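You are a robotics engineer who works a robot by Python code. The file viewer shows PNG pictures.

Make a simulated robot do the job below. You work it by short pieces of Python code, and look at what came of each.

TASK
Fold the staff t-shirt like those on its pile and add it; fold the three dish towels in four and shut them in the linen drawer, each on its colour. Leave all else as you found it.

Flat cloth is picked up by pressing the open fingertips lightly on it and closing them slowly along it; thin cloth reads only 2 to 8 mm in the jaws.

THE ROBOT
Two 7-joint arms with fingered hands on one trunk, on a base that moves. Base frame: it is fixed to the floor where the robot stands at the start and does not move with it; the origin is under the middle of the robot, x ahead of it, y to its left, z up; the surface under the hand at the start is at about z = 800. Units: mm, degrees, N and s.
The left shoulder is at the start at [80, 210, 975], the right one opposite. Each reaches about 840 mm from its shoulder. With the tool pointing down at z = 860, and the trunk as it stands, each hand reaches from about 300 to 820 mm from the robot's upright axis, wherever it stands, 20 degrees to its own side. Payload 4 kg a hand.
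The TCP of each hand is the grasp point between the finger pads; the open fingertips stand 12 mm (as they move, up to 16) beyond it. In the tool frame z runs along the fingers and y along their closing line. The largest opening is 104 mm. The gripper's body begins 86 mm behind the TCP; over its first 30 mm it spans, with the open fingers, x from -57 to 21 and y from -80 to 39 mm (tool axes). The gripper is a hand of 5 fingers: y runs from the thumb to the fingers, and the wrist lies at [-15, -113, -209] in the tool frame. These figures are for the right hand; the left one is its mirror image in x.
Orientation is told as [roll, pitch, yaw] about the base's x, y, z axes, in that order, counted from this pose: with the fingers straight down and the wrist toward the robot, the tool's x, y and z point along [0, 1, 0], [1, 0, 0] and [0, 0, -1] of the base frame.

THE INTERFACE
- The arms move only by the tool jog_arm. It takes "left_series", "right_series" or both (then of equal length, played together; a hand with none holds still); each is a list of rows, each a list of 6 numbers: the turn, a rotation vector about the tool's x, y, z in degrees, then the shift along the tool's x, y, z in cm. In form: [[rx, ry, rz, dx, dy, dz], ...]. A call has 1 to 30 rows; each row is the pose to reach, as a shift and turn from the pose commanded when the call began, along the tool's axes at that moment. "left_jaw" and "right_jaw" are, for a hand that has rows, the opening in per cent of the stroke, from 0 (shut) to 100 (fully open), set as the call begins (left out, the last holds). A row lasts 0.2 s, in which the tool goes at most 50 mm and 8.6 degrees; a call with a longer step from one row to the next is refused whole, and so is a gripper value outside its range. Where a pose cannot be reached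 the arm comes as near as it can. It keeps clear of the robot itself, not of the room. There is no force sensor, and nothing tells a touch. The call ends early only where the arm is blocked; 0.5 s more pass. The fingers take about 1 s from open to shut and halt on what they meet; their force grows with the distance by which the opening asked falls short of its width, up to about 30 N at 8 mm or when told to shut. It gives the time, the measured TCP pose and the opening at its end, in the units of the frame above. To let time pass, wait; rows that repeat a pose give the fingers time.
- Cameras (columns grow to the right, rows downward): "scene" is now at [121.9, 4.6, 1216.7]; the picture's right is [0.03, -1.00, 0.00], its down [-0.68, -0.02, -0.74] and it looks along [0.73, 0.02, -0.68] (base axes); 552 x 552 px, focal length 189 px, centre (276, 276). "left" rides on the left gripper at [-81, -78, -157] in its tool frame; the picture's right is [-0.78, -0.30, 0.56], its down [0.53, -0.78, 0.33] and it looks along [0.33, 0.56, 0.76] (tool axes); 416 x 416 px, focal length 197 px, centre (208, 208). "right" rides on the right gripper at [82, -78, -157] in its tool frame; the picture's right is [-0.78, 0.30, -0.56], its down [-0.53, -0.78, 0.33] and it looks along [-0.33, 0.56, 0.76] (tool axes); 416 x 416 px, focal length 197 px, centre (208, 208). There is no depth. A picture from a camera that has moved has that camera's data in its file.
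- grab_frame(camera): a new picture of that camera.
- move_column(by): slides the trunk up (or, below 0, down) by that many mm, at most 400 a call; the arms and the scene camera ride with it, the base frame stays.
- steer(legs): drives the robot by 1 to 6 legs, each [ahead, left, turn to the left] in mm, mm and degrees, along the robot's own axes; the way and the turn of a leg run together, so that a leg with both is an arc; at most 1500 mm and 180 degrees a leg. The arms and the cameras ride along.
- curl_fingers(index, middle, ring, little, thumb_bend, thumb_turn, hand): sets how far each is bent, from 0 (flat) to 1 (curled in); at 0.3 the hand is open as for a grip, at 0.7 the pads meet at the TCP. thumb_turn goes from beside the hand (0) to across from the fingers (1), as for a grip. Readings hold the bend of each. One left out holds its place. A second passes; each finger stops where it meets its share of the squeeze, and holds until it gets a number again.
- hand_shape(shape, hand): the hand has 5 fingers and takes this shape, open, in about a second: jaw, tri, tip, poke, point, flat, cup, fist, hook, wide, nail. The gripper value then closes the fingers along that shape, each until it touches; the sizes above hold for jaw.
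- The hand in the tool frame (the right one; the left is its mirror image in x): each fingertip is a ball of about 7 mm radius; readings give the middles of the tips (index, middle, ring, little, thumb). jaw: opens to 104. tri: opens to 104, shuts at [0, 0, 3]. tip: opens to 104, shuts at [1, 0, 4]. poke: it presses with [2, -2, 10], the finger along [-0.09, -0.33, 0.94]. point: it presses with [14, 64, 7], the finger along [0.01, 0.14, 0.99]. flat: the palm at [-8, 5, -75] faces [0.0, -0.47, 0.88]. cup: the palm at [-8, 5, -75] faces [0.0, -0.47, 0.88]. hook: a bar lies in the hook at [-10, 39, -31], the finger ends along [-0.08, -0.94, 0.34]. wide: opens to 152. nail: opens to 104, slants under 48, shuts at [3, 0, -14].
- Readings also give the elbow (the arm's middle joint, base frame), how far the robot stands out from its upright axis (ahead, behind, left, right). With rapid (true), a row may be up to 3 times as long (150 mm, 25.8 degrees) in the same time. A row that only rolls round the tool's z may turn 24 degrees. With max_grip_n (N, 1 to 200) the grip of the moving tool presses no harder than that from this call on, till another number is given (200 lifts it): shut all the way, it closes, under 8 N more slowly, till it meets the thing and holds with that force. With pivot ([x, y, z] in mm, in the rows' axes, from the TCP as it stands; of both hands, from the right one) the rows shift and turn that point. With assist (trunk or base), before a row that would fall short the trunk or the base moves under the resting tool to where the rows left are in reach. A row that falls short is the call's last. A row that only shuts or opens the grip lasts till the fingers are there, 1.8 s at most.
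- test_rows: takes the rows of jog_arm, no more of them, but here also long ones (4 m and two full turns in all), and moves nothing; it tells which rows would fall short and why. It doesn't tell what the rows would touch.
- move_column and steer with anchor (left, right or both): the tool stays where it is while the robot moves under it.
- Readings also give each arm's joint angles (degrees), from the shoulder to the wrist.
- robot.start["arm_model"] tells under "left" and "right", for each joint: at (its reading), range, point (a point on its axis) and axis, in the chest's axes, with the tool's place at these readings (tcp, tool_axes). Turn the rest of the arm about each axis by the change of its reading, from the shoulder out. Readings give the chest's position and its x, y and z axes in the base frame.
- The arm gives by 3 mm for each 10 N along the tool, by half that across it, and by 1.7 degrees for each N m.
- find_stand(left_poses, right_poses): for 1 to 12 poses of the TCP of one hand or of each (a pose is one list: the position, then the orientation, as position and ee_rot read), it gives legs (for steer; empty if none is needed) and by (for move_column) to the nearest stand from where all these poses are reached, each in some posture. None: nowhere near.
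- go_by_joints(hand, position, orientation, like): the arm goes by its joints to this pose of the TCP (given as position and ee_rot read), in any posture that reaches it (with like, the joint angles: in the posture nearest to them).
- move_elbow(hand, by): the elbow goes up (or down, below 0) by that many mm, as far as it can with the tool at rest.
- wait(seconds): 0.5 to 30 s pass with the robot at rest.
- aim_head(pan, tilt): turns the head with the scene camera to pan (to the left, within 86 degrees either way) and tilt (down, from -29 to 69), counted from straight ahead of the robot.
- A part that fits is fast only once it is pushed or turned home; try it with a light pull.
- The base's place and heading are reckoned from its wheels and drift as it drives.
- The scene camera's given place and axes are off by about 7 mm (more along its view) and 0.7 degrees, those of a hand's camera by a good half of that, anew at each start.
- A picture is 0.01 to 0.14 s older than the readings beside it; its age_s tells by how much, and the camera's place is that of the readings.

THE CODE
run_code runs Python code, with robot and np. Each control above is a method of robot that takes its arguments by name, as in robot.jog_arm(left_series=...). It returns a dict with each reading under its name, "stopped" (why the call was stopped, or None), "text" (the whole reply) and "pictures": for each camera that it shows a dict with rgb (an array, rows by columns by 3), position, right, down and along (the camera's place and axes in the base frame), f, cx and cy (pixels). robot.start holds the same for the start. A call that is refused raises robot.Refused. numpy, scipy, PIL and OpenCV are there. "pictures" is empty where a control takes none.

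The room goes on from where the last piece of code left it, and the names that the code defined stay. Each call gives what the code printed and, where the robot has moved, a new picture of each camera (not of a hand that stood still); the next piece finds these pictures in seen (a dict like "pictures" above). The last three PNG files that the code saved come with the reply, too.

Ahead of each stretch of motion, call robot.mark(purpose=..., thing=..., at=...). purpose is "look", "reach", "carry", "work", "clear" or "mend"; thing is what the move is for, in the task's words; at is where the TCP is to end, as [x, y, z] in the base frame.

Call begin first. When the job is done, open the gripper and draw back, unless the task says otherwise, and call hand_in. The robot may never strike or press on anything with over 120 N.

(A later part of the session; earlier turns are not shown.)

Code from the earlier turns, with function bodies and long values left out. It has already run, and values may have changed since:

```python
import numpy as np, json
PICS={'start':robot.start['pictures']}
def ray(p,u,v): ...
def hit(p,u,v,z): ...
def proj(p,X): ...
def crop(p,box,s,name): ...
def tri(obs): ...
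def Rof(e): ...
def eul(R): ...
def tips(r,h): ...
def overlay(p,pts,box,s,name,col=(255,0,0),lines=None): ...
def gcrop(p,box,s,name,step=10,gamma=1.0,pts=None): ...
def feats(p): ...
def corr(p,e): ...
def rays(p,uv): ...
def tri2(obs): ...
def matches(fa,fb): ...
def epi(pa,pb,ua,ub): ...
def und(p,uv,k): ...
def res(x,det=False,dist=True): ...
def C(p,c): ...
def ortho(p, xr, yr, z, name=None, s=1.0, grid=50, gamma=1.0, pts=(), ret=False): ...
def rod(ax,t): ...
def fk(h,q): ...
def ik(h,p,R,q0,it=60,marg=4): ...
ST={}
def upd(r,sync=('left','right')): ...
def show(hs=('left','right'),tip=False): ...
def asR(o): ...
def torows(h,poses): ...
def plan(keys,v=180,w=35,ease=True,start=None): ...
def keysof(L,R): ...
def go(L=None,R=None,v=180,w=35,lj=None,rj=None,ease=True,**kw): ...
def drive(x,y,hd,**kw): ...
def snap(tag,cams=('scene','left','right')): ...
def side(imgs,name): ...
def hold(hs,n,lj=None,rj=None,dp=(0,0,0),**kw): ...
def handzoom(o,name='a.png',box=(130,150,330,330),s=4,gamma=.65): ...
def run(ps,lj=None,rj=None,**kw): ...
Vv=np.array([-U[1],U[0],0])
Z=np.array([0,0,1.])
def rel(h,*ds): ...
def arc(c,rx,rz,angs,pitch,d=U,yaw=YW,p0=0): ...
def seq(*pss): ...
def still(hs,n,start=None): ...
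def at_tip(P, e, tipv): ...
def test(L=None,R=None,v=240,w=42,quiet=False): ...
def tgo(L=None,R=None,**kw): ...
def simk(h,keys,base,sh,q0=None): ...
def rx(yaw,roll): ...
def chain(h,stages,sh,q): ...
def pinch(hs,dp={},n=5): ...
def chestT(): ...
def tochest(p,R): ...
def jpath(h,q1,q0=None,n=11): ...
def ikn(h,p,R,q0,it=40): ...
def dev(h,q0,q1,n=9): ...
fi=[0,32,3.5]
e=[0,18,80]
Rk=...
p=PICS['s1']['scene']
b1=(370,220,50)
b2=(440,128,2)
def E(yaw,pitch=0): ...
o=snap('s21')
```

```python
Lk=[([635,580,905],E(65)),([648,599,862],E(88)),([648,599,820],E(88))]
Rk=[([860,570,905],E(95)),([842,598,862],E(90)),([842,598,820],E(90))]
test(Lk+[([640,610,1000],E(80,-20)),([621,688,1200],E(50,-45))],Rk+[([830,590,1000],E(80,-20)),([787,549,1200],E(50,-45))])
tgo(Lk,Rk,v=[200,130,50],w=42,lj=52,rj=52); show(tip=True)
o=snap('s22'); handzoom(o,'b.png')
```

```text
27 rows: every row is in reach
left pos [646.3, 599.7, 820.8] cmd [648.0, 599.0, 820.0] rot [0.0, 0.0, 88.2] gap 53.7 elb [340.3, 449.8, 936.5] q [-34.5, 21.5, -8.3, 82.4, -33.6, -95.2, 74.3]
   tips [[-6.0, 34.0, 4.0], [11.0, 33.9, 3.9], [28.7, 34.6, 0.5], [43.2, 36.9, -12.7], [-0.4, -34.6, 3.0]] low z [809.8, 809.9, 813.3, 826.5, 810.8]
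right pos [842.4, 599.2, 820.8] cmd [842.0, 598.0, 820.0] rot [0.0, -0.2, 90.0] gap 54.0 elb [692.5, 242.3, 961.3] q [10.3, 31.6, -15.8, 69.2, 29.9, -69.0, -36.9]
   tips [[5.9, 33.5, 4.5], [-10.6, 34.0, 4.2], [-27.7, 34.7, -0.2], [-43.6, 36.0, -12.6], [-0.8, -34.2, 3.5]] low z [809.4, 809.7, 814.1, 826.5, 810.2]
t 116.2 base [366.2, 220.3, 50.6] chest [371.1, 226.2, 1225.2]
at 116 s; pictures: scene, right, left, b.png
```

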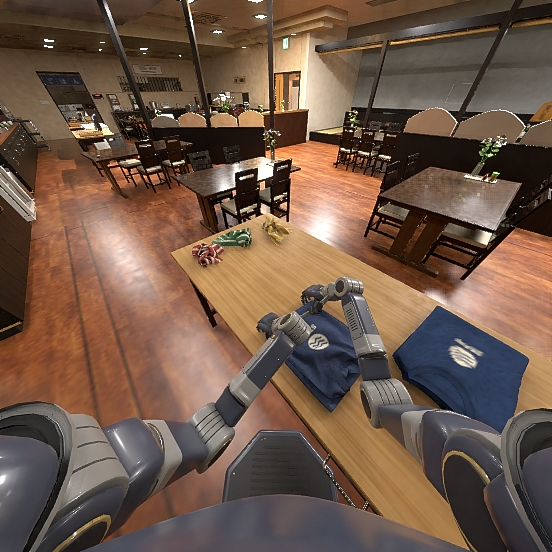

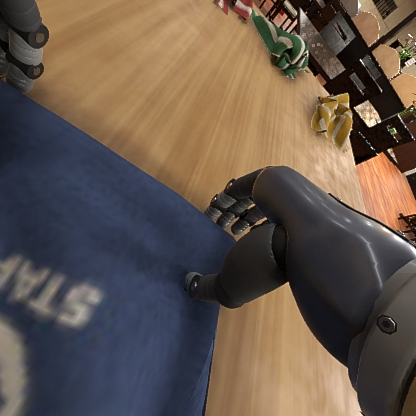

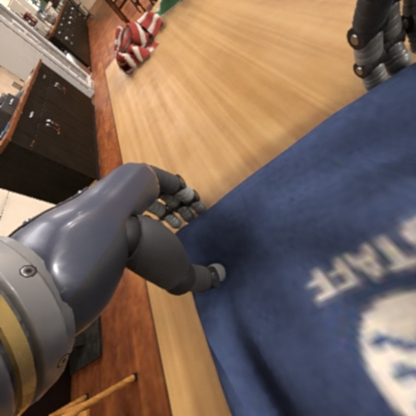

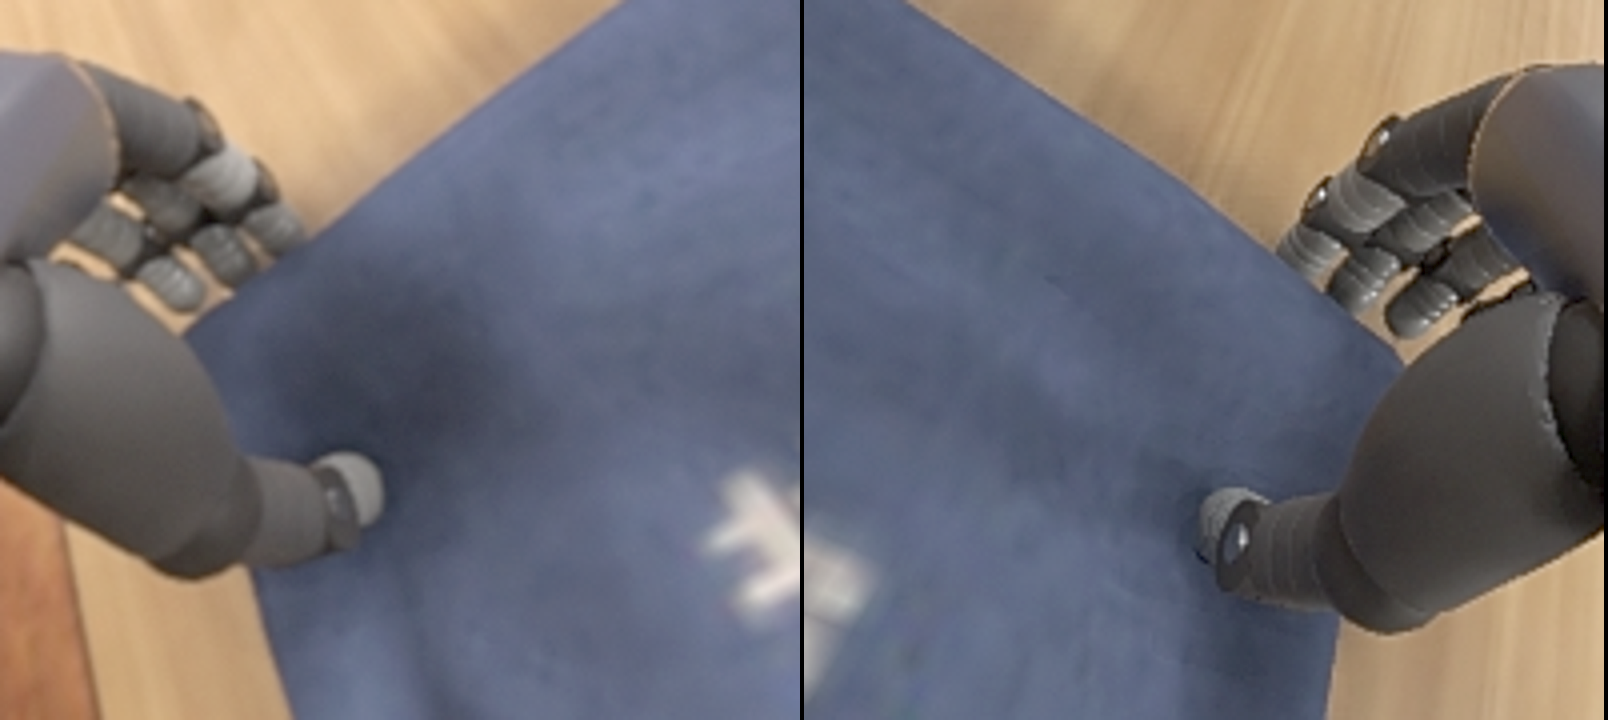

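```python
go(rel('left',-7*Z),rel('right',-7*Z),v=30); show(tip=True)
robot.mark(purpose='carry',thing='folded staff t-shirt',at=[648,592,813])
pinch(('left','right'),{'left':-6*Vv,'right':-6*Vv},n=7); show(tip=True)
go(rel('left',6*Z,70*Z-10*Vv),rel('right',6*Z,70*Z-10*Vv),v=[25,90],lj=0,rj=0,max_grip_n=30); show(tip=True)
o=snap('s23'); handzoom(o,'b.png')
```

```text
left pos [648.7, 599.8, 817.4] cmd [648.0, 599.0, 813.0] rot [-0.3, 0.4, 88.1] gap 55.9 elb [346.5, 448.4, 939.8] q [-34.3, 21.6, -8.1, 81.7, -33.1, -94.4, 74.4]
   tips [[-6.0, 34.0, 4.0], [11.0, 33.9, 3.9], [28.7, 34.6, 0.5], [43.2, 36.9, -12.7], [1.5, -34.7, 4.1]] low z [806.2, 806.2, 809.5, 822.6, 806.5]
right pos [843.5, 598.7, 817.8] cmd [842.0, 598.0, 813.0] rot [-0.1, 0.0, 90.0] gap 54.0 elb [691.3, 243.0, 962.6] q [10.2, 31.9, -15.8, 68.1, 29.9, -68.4, -37.1]
   tips [[5.9, 33.5, 4.5], [-10.6, 34.0, 4.2], [-27.7, 34.7, -0.2], [-43.6, 36.0, -12.6], [-0.8, -34.2, 3.5]] low z [806.3, 806.6, 811.0, 823.5, 807.3]
t 117.2 base [366.1, 220.3, 50.6] chest [369.6, 224.1, 1226.9]
left pos [647.8, 594.8, 815.8] cmd [648.2, 593.0, 813.0] rot [-0.3, 0.2, 88.2] gap 19.6 elb [345.0, 448.2, 939.5] q [-35.0, 21.3, -8.4, 82.1, -33.4, -95.1, 75.1]
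   tips [[-5.9, 10.0, 3.2], [10.6, 4.6, 3.5], [27.2, 4.3, 1.3], [42.9, 11.1, -12.0], [0.4, -31.4, 3.1]] low z [805.6, 805.2, 807.3, 820.5, 805.8]
right pos [842.7, 593.0, 818.3] cmd [842.2, 592.0, 813.0] rot [-0.2, 0.1, 90.0] gap 12.8 elb [691.3, 239.3, 958.5] q [10.7, 31.1, -15.8, 69.5, 29.7, -69.1, -37.3]
   tips [[7.1, 4.3, 4.4], [-10.4, 7.4, 4.3], [-27.9, 9.3, -0.1], [-42.5, 5.4, -12.7], [0.0, -30.4, 2.3]] low z [806.9, 807.0, 811.5, 824.1, 809.1]
t 119.3 base [366.2, 220.4, 50.7] chest [369.4, 226.4, 1225.5]
left pos [650.6, 584.1, 884.0] cmd [648.6, 583.0, 883.0] rot [0.1, -0.1, 88.2] gap 0.0 elb [365.1, 449.1, 948.0] q [-36.4, 26.3, -9.1, 89.4, -34.4, -106.4, 69.6]
   tips [[-5.6, -0.2, 3.5], [11.1, -1.0, 4.1], [27.8, 0.2, 0.5], [43.5, 0.9, -12.0], [1.2, -19.6, 2.4]] low z [873.5, 872.9, 876.5, 889.1, 874.6]
right pos [842.0, 582.4, 882.9] cmd [842.6, 582.0, 883.0] rot [0.0, -0.1, 90.0] gap 0.1 elb [701.5, 239.4, 966.5] q [11.9, 33.5, -15.1, 79.1, 29.4, -80.2, -33.0]
   tips [[6.0, 1.4, 3.7], [-10.3, 1.4, 4.8], [-28.1, 0.0, 0.1], [-42.9, 2.1, -11.6], [1.4, -17.3, 2.2]] low z [872.2, 871.1, 875.8, 887.5, 873.7]
t 121.0 base [366.2, 220.3, 50.6] chest [370.2, 226.2, 1227.0]
at 121 s; pictures: scene, right, left, b.png
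```

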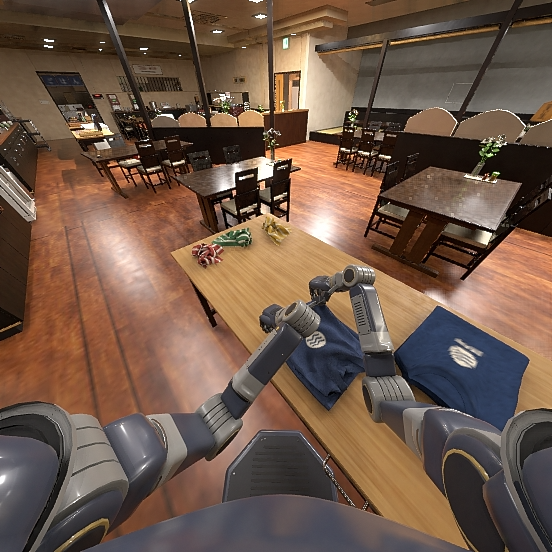

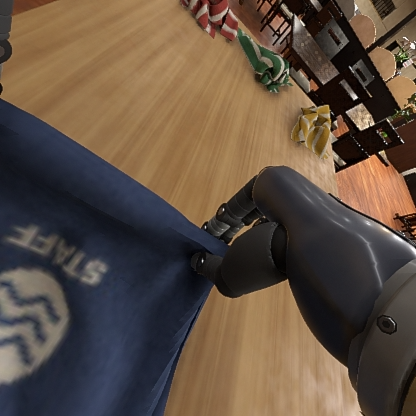

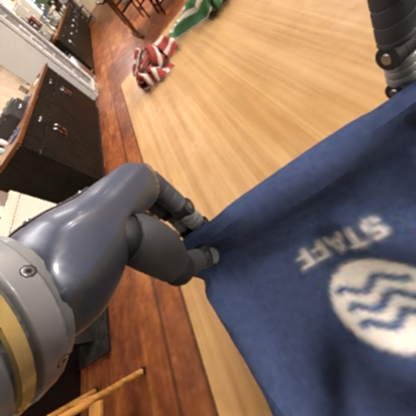

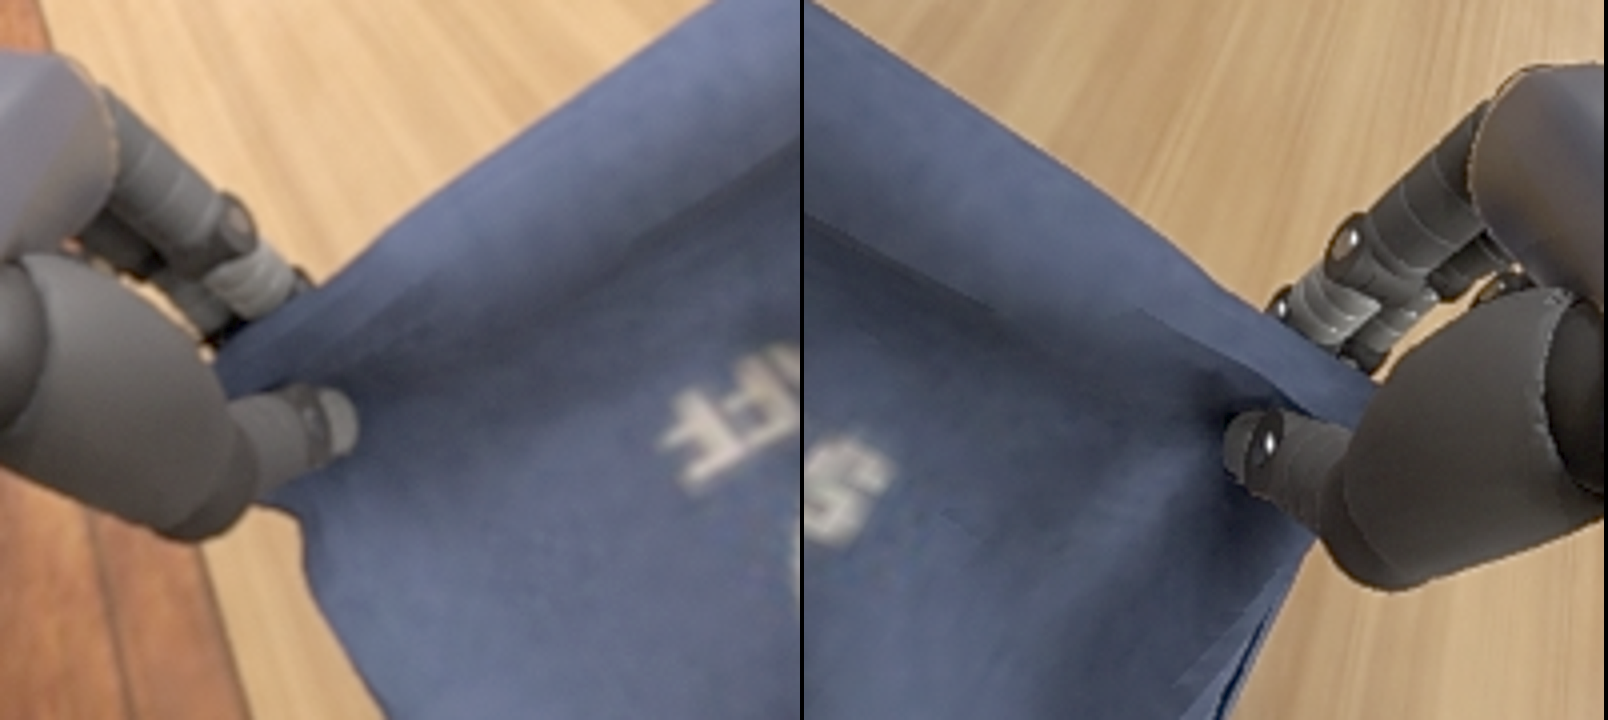

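```python
def pair(c,yaw,pitch,half=97):
    d=np.array([-np.sin(np.radians(yaw)),np.cos(np.radians(yaw)),0]); c=np.array(c,float)
    return (c+half*d,E(yaw,pitch)),(c-half*d,E(yaw,pitch))
ks=[pair([745,572,1000],88,-15),pair([742,572,1110],82,-32),pair([722,595,1185],66,-42),pair([696,622,1222],50.6,-45)]
robot.mark(purpose='carry',thing='folded staff t-shirt, to its pile',at=[1195,130,885])
tgo([k[0] for k in ks],[k[1] for k in ks],v=130,w=28); show()
o=snap('s24'); gcrop(o['scene'],(190,200,400,420),5,'a.png',gamma=.55)
```

```text
left pos [619.5, 685.9, 1223.2] cmd [621.0, 683.6, 1222.0] rot [-0.1, -44.9, 50.8] gap 0.0 elb [450.6, 455.2, 997.7] q [-38.8, 44.3, 14.4, 126.2, -29.3, -84.0, -3.6]
right pos [770.8, 560.9, 1222.3] cmd [771.0, 560.4, 1222.0] rot [0.0, -45.1, 50.7] gap 0.1 elb [691.4, 319.3, 1003.4] q [-7.4, 45.1, -19.7, 126.3, -18.9, -92.8, 16.4]
t 125.3 base [366.2, 220.3, 50.6] chest [369.8, 226.5, 1226.7]
at 126 s; pictures: scene, right, left, a.png
```

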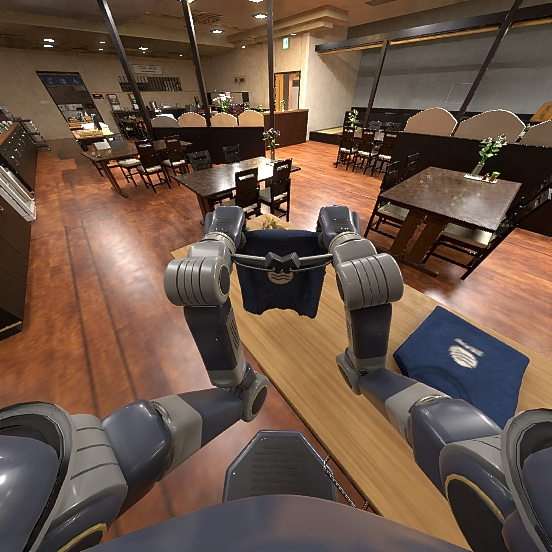

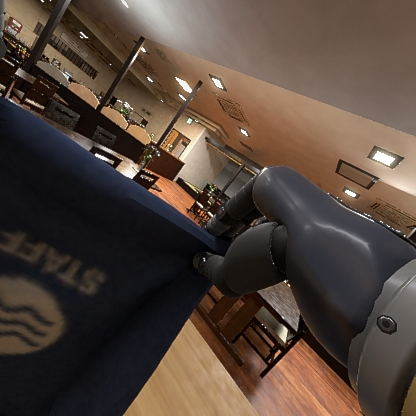

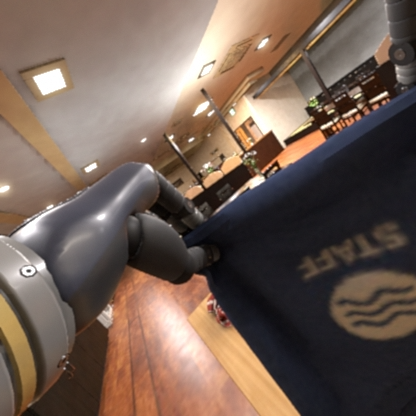

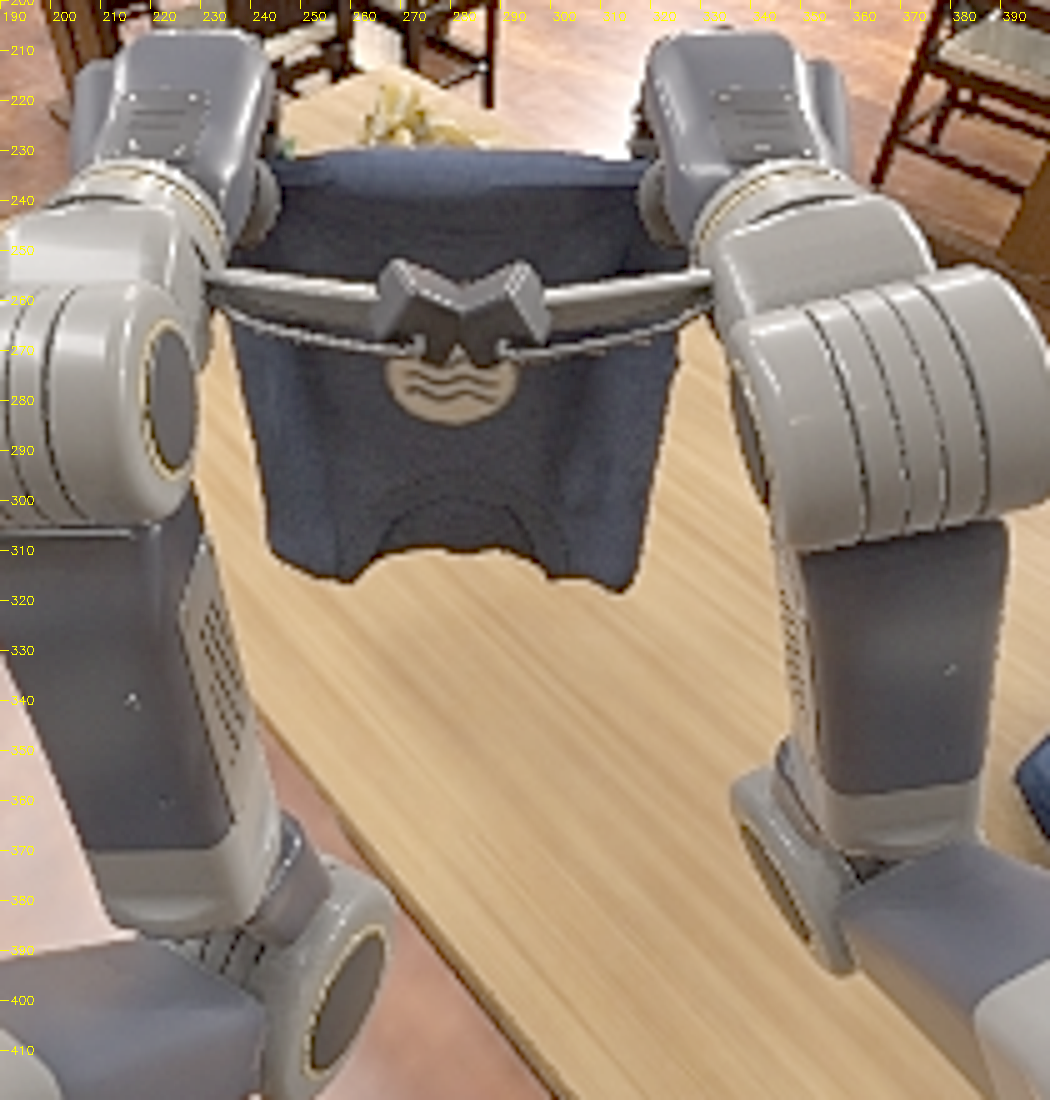

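```python
def hitplane(p,u,v,P0,n):
    d=ray(p,u,v); o_=np.array(p['position']); return o_+d*((np.array(P0)-o_)@n)/(d@n)
n=np.array([np.cos(np.radians(50.6)),np.sin(np.radians(50.6)),0])
for uv in ((258,316.5),(300,316),(314,318.5),(244,310)): print(uv,hitplane(o['scene'],*uv,[696,622,1222],n).round())
ortho(o['scene'],(800,1300),(-80,380),858,'a.png',s=2,gamma=.55)
```

```text
(258, 316.5) [628. 678. 862.]
(300, 316) [751. 577. 867.]
(314, 318.5) [793. 542. 851.]
(244, 310) [591. 709. 904.]
at 126 s; pictures: a.png
```

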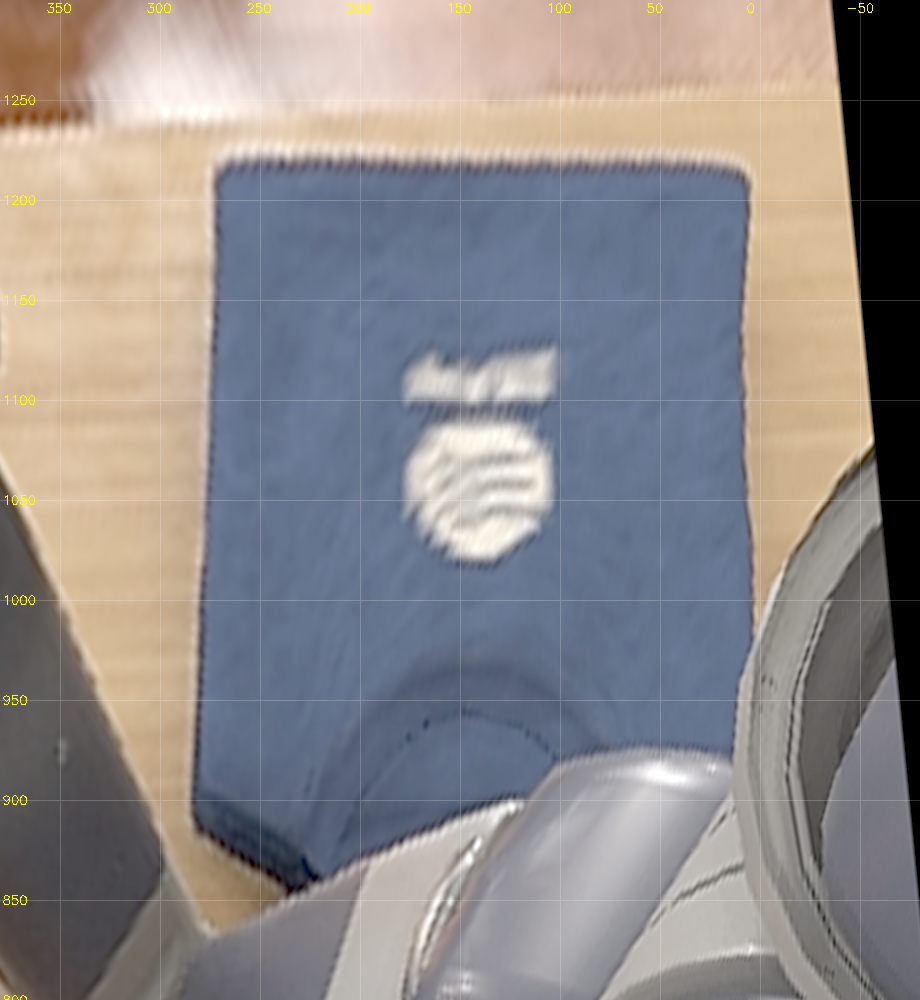

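```python
k=pair(np.array([366.2,220.3,1250])+n*478,50.6,-45,99)
tgo([k[0]],[k[1]],v=80)
drive(410,141,0); show()
o=snap('s25'); gcrop(o['scene'],(190,200,380,400),5,'a.png',gamma=.55)
ortho(o['scene'],(800,1300),(-80,380),858,'b.png',s=2,gamma=.55)
```

```text
left pos [889.6, 223.7, 1252.3] cmd [889.6, 223.7, 1252.3] rot [-0.1, -44.9, -2.0] gap 0.0 elb [663.0, 197.3, 1021.5] q [-41.0, 51.7, 10.2, 131.1, -35.5, -95.2, -7.8]
right pos [880.2, 25.1, 1251.7] cmd [880.2, 25.1, 1251.7] rot [-0.2, -45.2, -2.0] gap 0.1 elb [711.1, -42.8, 1034.1] q [-9.6, 53.5, -20.4, 131.6, -19.6, -106.7, 14.2]
t 130.9 base [410.6, 141.2, -2.1] chest [415.0, 142.5, 1225.3]
at 131 s; pictures: scene, right, left, a.png, b.png
```

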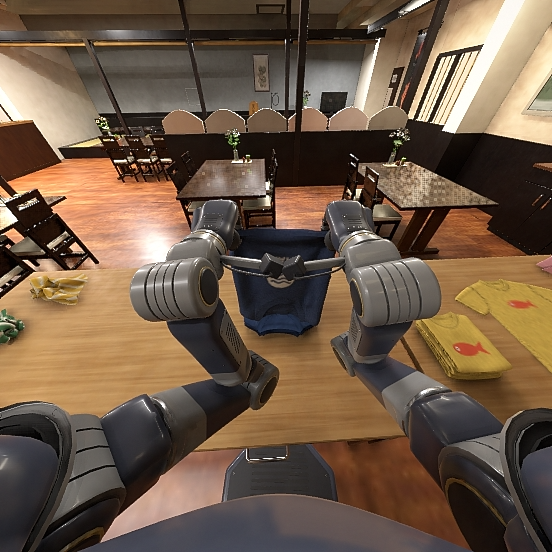

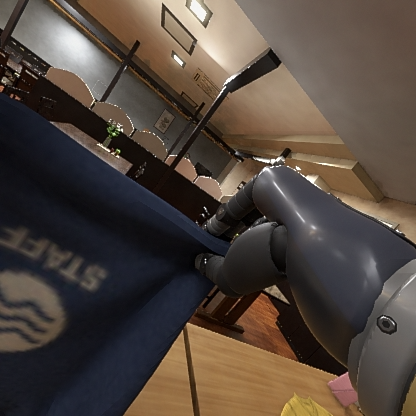

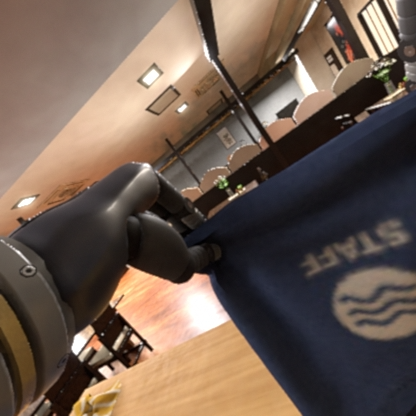

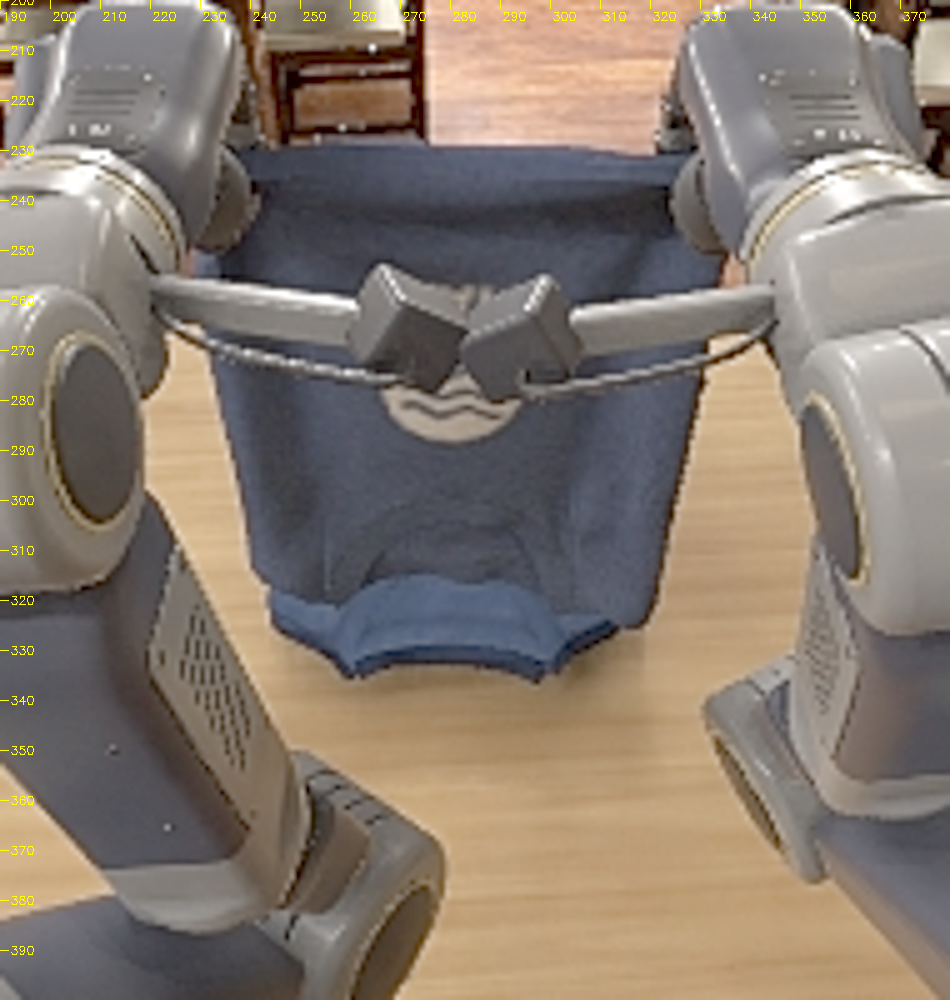

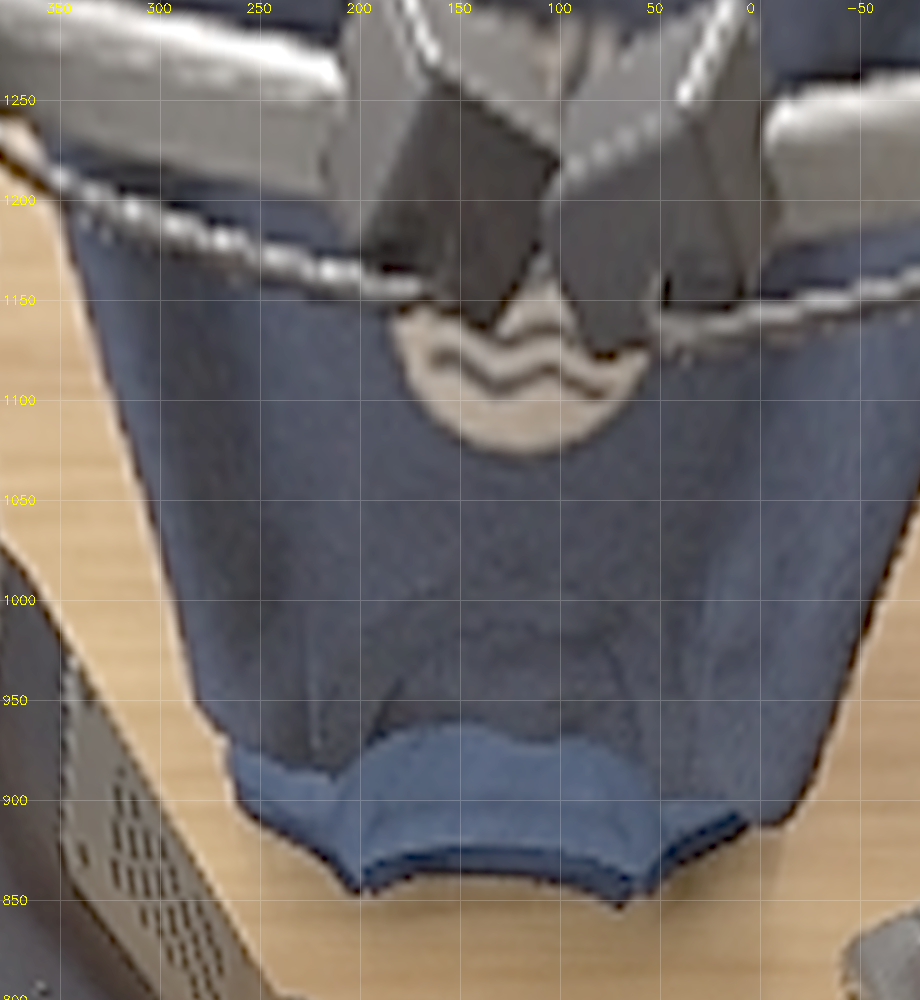

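```python
a=hit(o['scene'],215,451.3,800); b=hit(o['scene'],400,437.5,800); print(a,b,np.degrees(np.arctan2(b[0]-a[0],a[1]-b[1])))
def pair2(c,yaw,pitch,half=99,toe=5):
    l,r_=pair(c,yaw,pitch,half); return (l[0],E(yaw-toe,pitch)),(r_[0],E(yaw+toe,pitch))
ks=[pair2([888,126,1222],-1.5,-45,toe=3),pair2([925,126,1185],-1,-43),pair2([990,126,1135],-1,-40),pair2([1085,125,1040],-1,-34),pair2([1150,124,955],-1,-28)]
kf=pair2([1197,124,884],-1,-22)
test([k[0] for k in ks+[kf]],[k[1] for k in ks+[kf]])
tgo([k[0] for k in ks],[k[1] for k in ks],v=120); show()
o=snap('s26'); gcrop(o['scene'],(200,220,370,360),6,'a.png',gamma=.55)
```

```text
[557.78293596 313.25689228 800.        ] [ 573.96419241 -185.19128687  800.        ] 1.8593552167297676
12 rows: every row is in reach
left pos [1152.5, 226.6, 956.2] cmd [1151.7, 223.0, 955.0] rot [-0.1, -28.0, -5.6] gap 0.0 elb [669.0, 266.7, 993.8] q [-22.2, 42.7, 23.5, 65.6, -11.2, -40.3, -5.4]
right pos [1147.3, 26.8, 954.3] cmd [1148.3, 25.0, 955.0] rot [0.2, -28.2, 3.9] gap 0.1 elb [673.6, -72.8, 990.9] q [-2.0, 42.2, -14.9, 64.0, -3.4, -40.7, 14.7]
t 138.0 base [410.6, 141.3, -2.0] chest [415.7, 144.2, 1224.9]
at 138 s; pictures: scene, right, left, a.png
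```

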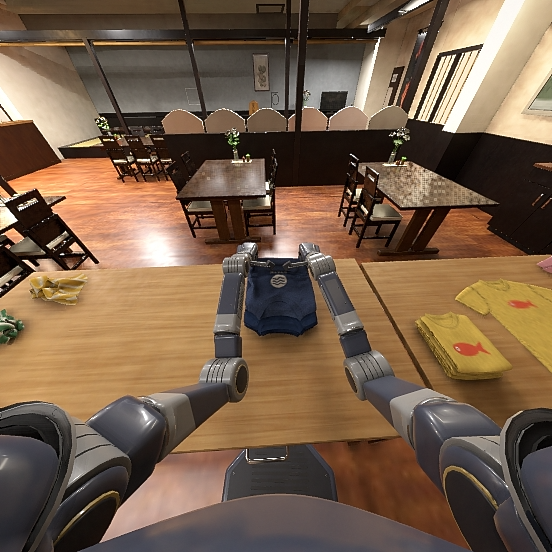

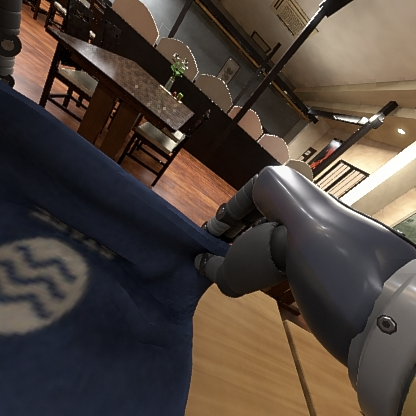

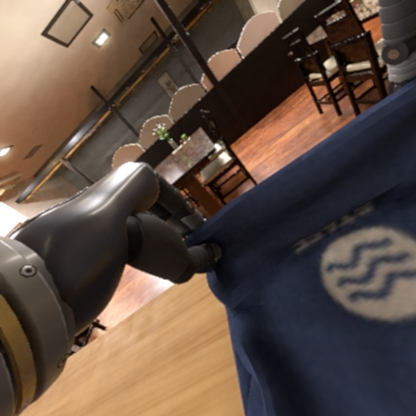

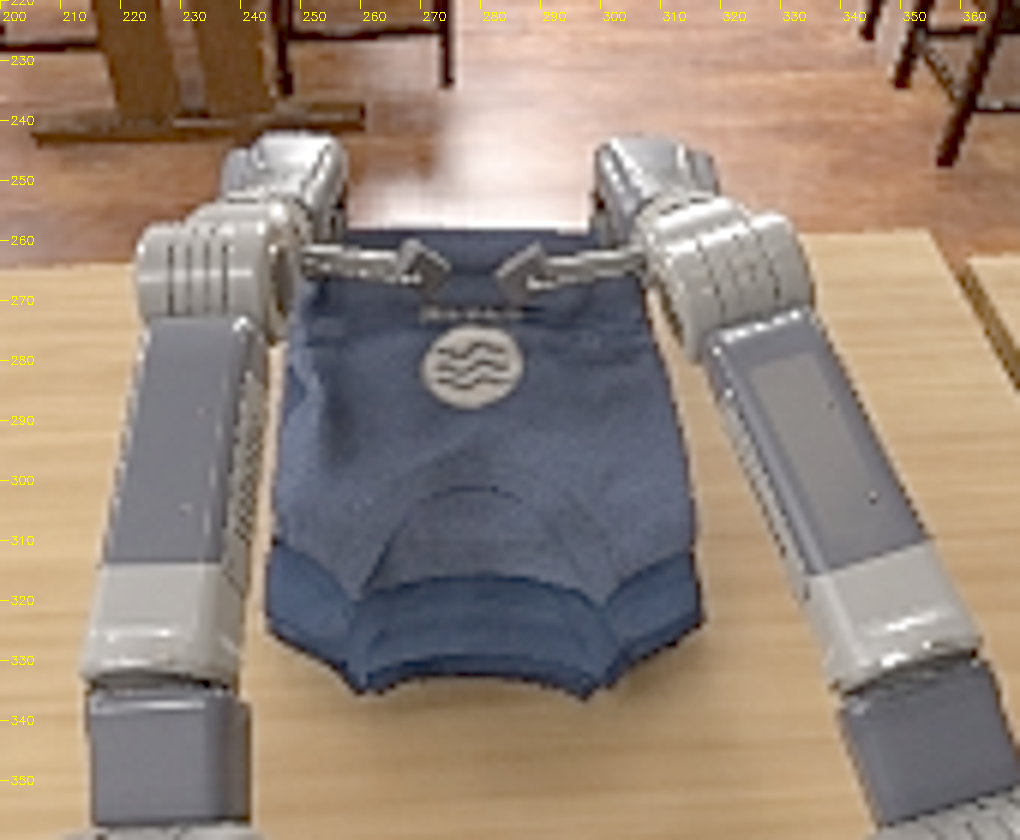

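```python
for z in (862,875,890): print(z,hit(o['scene'],260,319.6,z).round(),hit(o['scene'],300.5,319.6,z).round())
print('pile',hit(o['scene'],260.5,331.5,858).round(),hit(o['scene'],297,331.5,858).round())
def tri3(obs):
    X=tri2(obs); return X.round(1),[(proj(p,X)-[u,v]).round(1).tolist() for p,u,v in obs]
print('logo',tri3([(o['scene'],278.8,281.2),(o['left'],376,274),(o['right'],30,287)]))
```

```text
862 [917. 204. 862.] [912.  52. 862.]
875 [908. 203. 875.] [904.  54. 875.]
890 [899. 202. 890.] [895.  57. 890.]
pile [870. 201. 858.] [866.  70. 858.]
logo (array([1090.7,  126.2,  883.8]), [[0.4, 0.4], [0.1, -1.6], [-2.4, -3.0]])
at 138 s; pictures: none, as the robot has not moved
```

```python
robot.mark(purpose='mend',thing='folded staff t-shirt, square it on the pile',at=[1185,124,886])
up=[pair2([1085,125,1045],-1,-34),pair2([985,126,1150],-1,-40),pair2([905,126,1218],-1,-45),pair2([852,127,1228],-1,-45)]
tgo([k[0] for k in up],[k[1] for k in up],v=[150,150,130,70]); show()
o=snap('s27'); gcrop(o['scene'],(200,220,370,360),6,'a.png',gamma=.55)
for uv in ((258,330),): pass
```

```text
left pos [853.2, 228.9, 1227.0] cmd [853.7, 226.0, 1228.0] rot [0.3, -45.0, -5.9] gap 0.0 elb [637.5, 208.9, 997.4] q [-42.5, 45.2, 10.2, 140.0, -32.5, -98.1, -8.9]
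right pos [851.6, 30.6, 1226.3] cmd [850.3, 28.0, 1228.0] rot [0.3, -44.7, 4.0] gap 0.1 elb [692.3, -52.4, 1008.2] q [-8.0, 47.5, -19.4, 139.6, -13.0, -107.0, 12.9]
t 142.1 base [410.6, 141.3, -2.0] chest [415.1, 144.6, 1225.1]
at 142 s; pictures: scene, right, left, a.png
```

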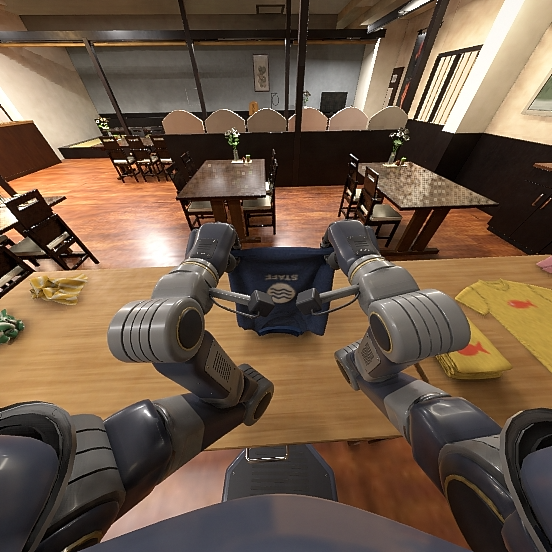

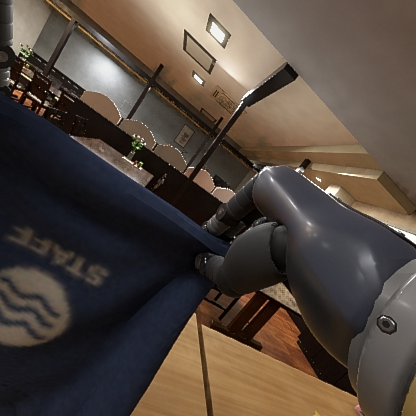

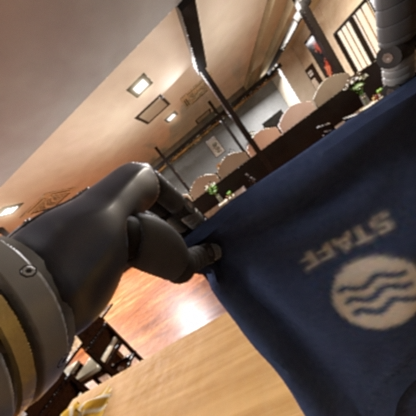

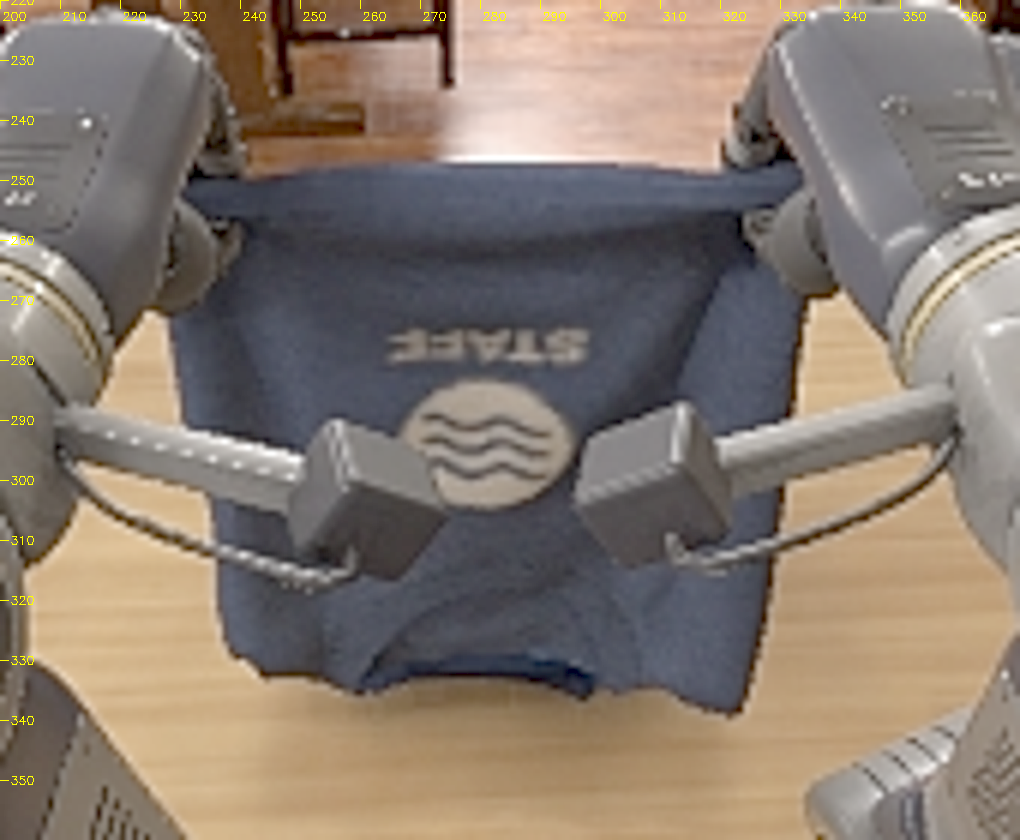

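```python
robot.mark(purpose='carry',thing='folded staff t-shirt, onto its pile',at=[1190,125,886])
ks=[pair2([856,127,1212],-1,-45),pair2([886,127,1185],-1,-43),pair2([952,127,1135],-1,-40),pair2([1050,126,1040],-1,-34),pair2([1130,125,955],-1,-27),pair2([1178,125,895],-1,-20)]
tgo([k[0] for k in ks],[k[1] for k in ks],v=[70,100,120,120,120,90]); show()
o=snap('s28'); gcrop(o['scene'],(200,220,370,360),6,'a.png',gamma=.55)
ortho(o['scene'],(800,1300),(-80,380),875,'b.png',s=2,gamma=.55)
```

```text
left pos [1179.1, 224.4, 895.1] cmd [1179.7, 224.0, 895.0] rot [-0.2, -20.4, -5.8] gap 0.0 elb [701.8, 272.0, 1014.2] q [-17.7, 49.5, 23.0, 46.2, -13.3, -35.7, -4.4]
right pos [1176.9, 28.0, 893.5] cmd [1176.3, 26.0, 895.0] rot [-0.2, -20.2, 4.3] gap 0.1 elb [704.5, -70.6, 1022.3] q [-3.1, 50.8, -17.1, 42.6, 1.0, -35.6, 14.3]
t 147.6 base [410.6, 141.3, -2.0] chest [415.7, 144.5, 1226.1]
at 148 s; pictures: scene, right, left, a.png, b.png
```

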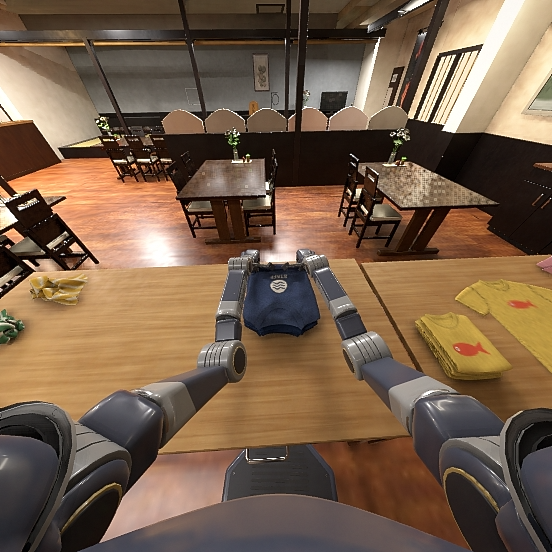

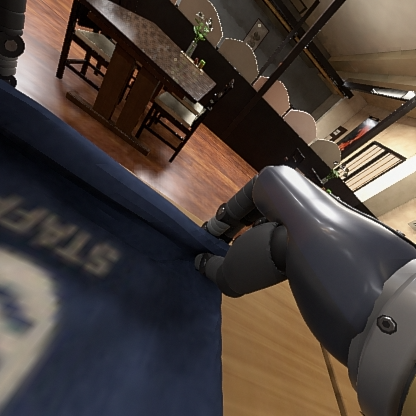

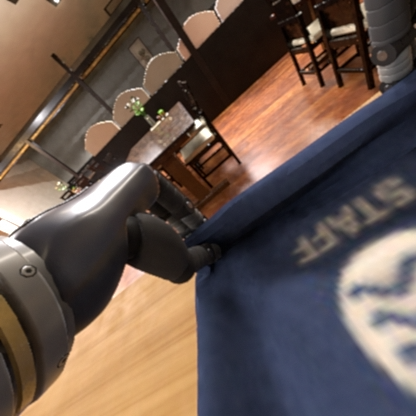

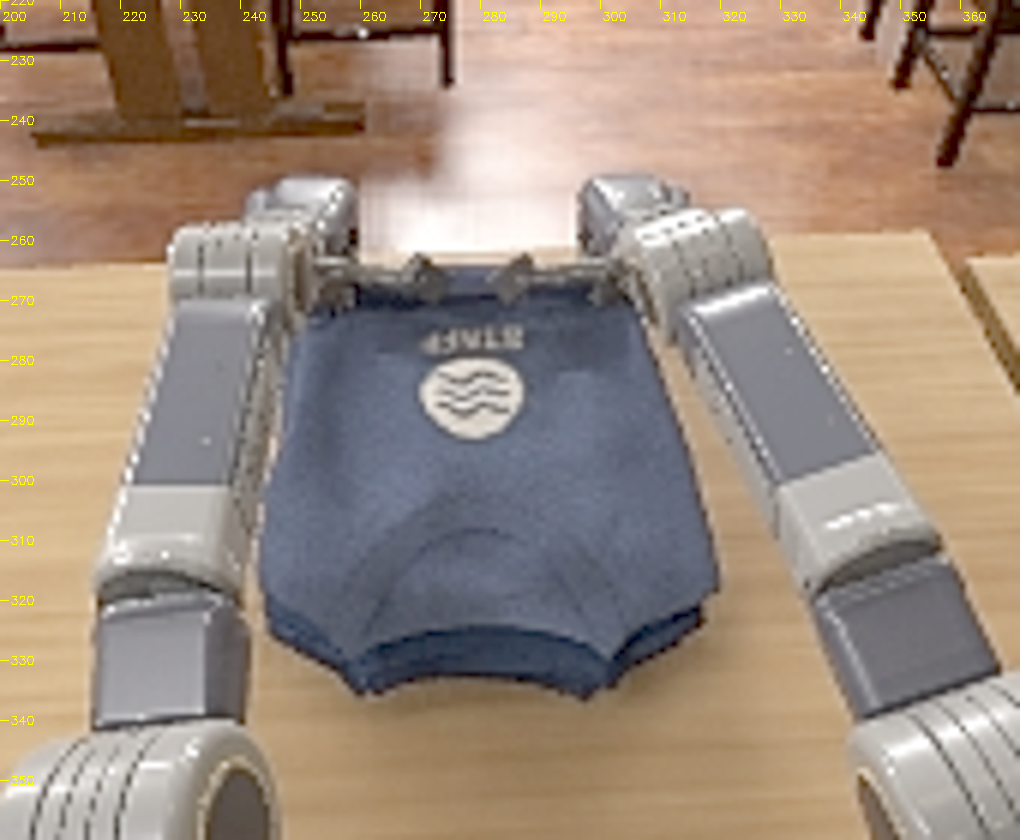

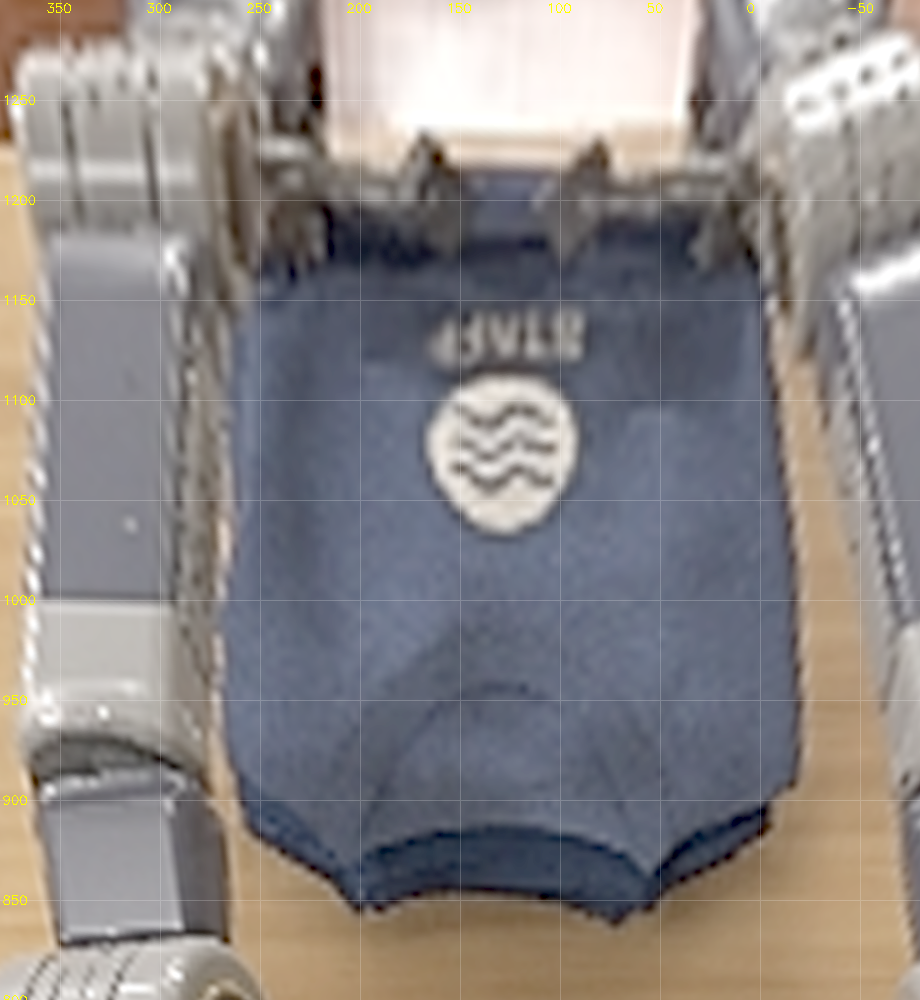

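```python
k=pair2([1190,125,884],-1,-14); tgo([k[0]],[k[1]],v=40)
robot.mark(purpose='clear',thing='folded staff t-shirt on its pile',at=[1000,300,1030])
k1=pair2([1196,125,895],-1,-14); k2=pair2([1192,125,965],-1,-18,half=110)
Lk=[k1[0],k2[0],([1000,340,1030],E(-10,-15))]; Rk=[k1[1],k2[1],([1000,-90,1030],E(10,-15))]
assert test(Lk,Rk)
run(seq(still(('left','right'),2),plan(keysof(Lk,Rk),v=[35,110,220])),lj=55,rj=55); show()
o=snap('s29'); ortho(o['scene'],(800,1300),(-80,380),880,'b.png',s=2,gamma=.55)
side([(255*(o[c]['rgb']/255.)**.6).astype(np.uint8).repeat(2,0).repeat(2,1) for c in ('left','right')],'a.png')
```

```text
11 rows: every row is in reach
left pos [1000.1, 344.2, 1029.3] cmd [1000.0, 340.0, 1030.0] rot [0.0, -15.3, -9.8] gap 56.8 elb [659.3, 297.3, 976.1] q [-13.8, 37.5, 28.1, 103.4, 2.6, -88.1, -23.5]
right pos [1000.0, -86.7, 1028.0] cmd [1000.0, -90.0, 1030.0] rot [0.2, -15.0, 9.8] gap 56.6 elb [637.0, -129.1, 974.2] q [18.2, 37.2, -13.7, 98.9, 20.3, -83.0, -7.8]
t 154.4 base [410.6, 141.3, -2.0] chest [415.0, 144.8, 1226.1]
at 154 s; pictures: scene, right, left, b.png, a.png
```

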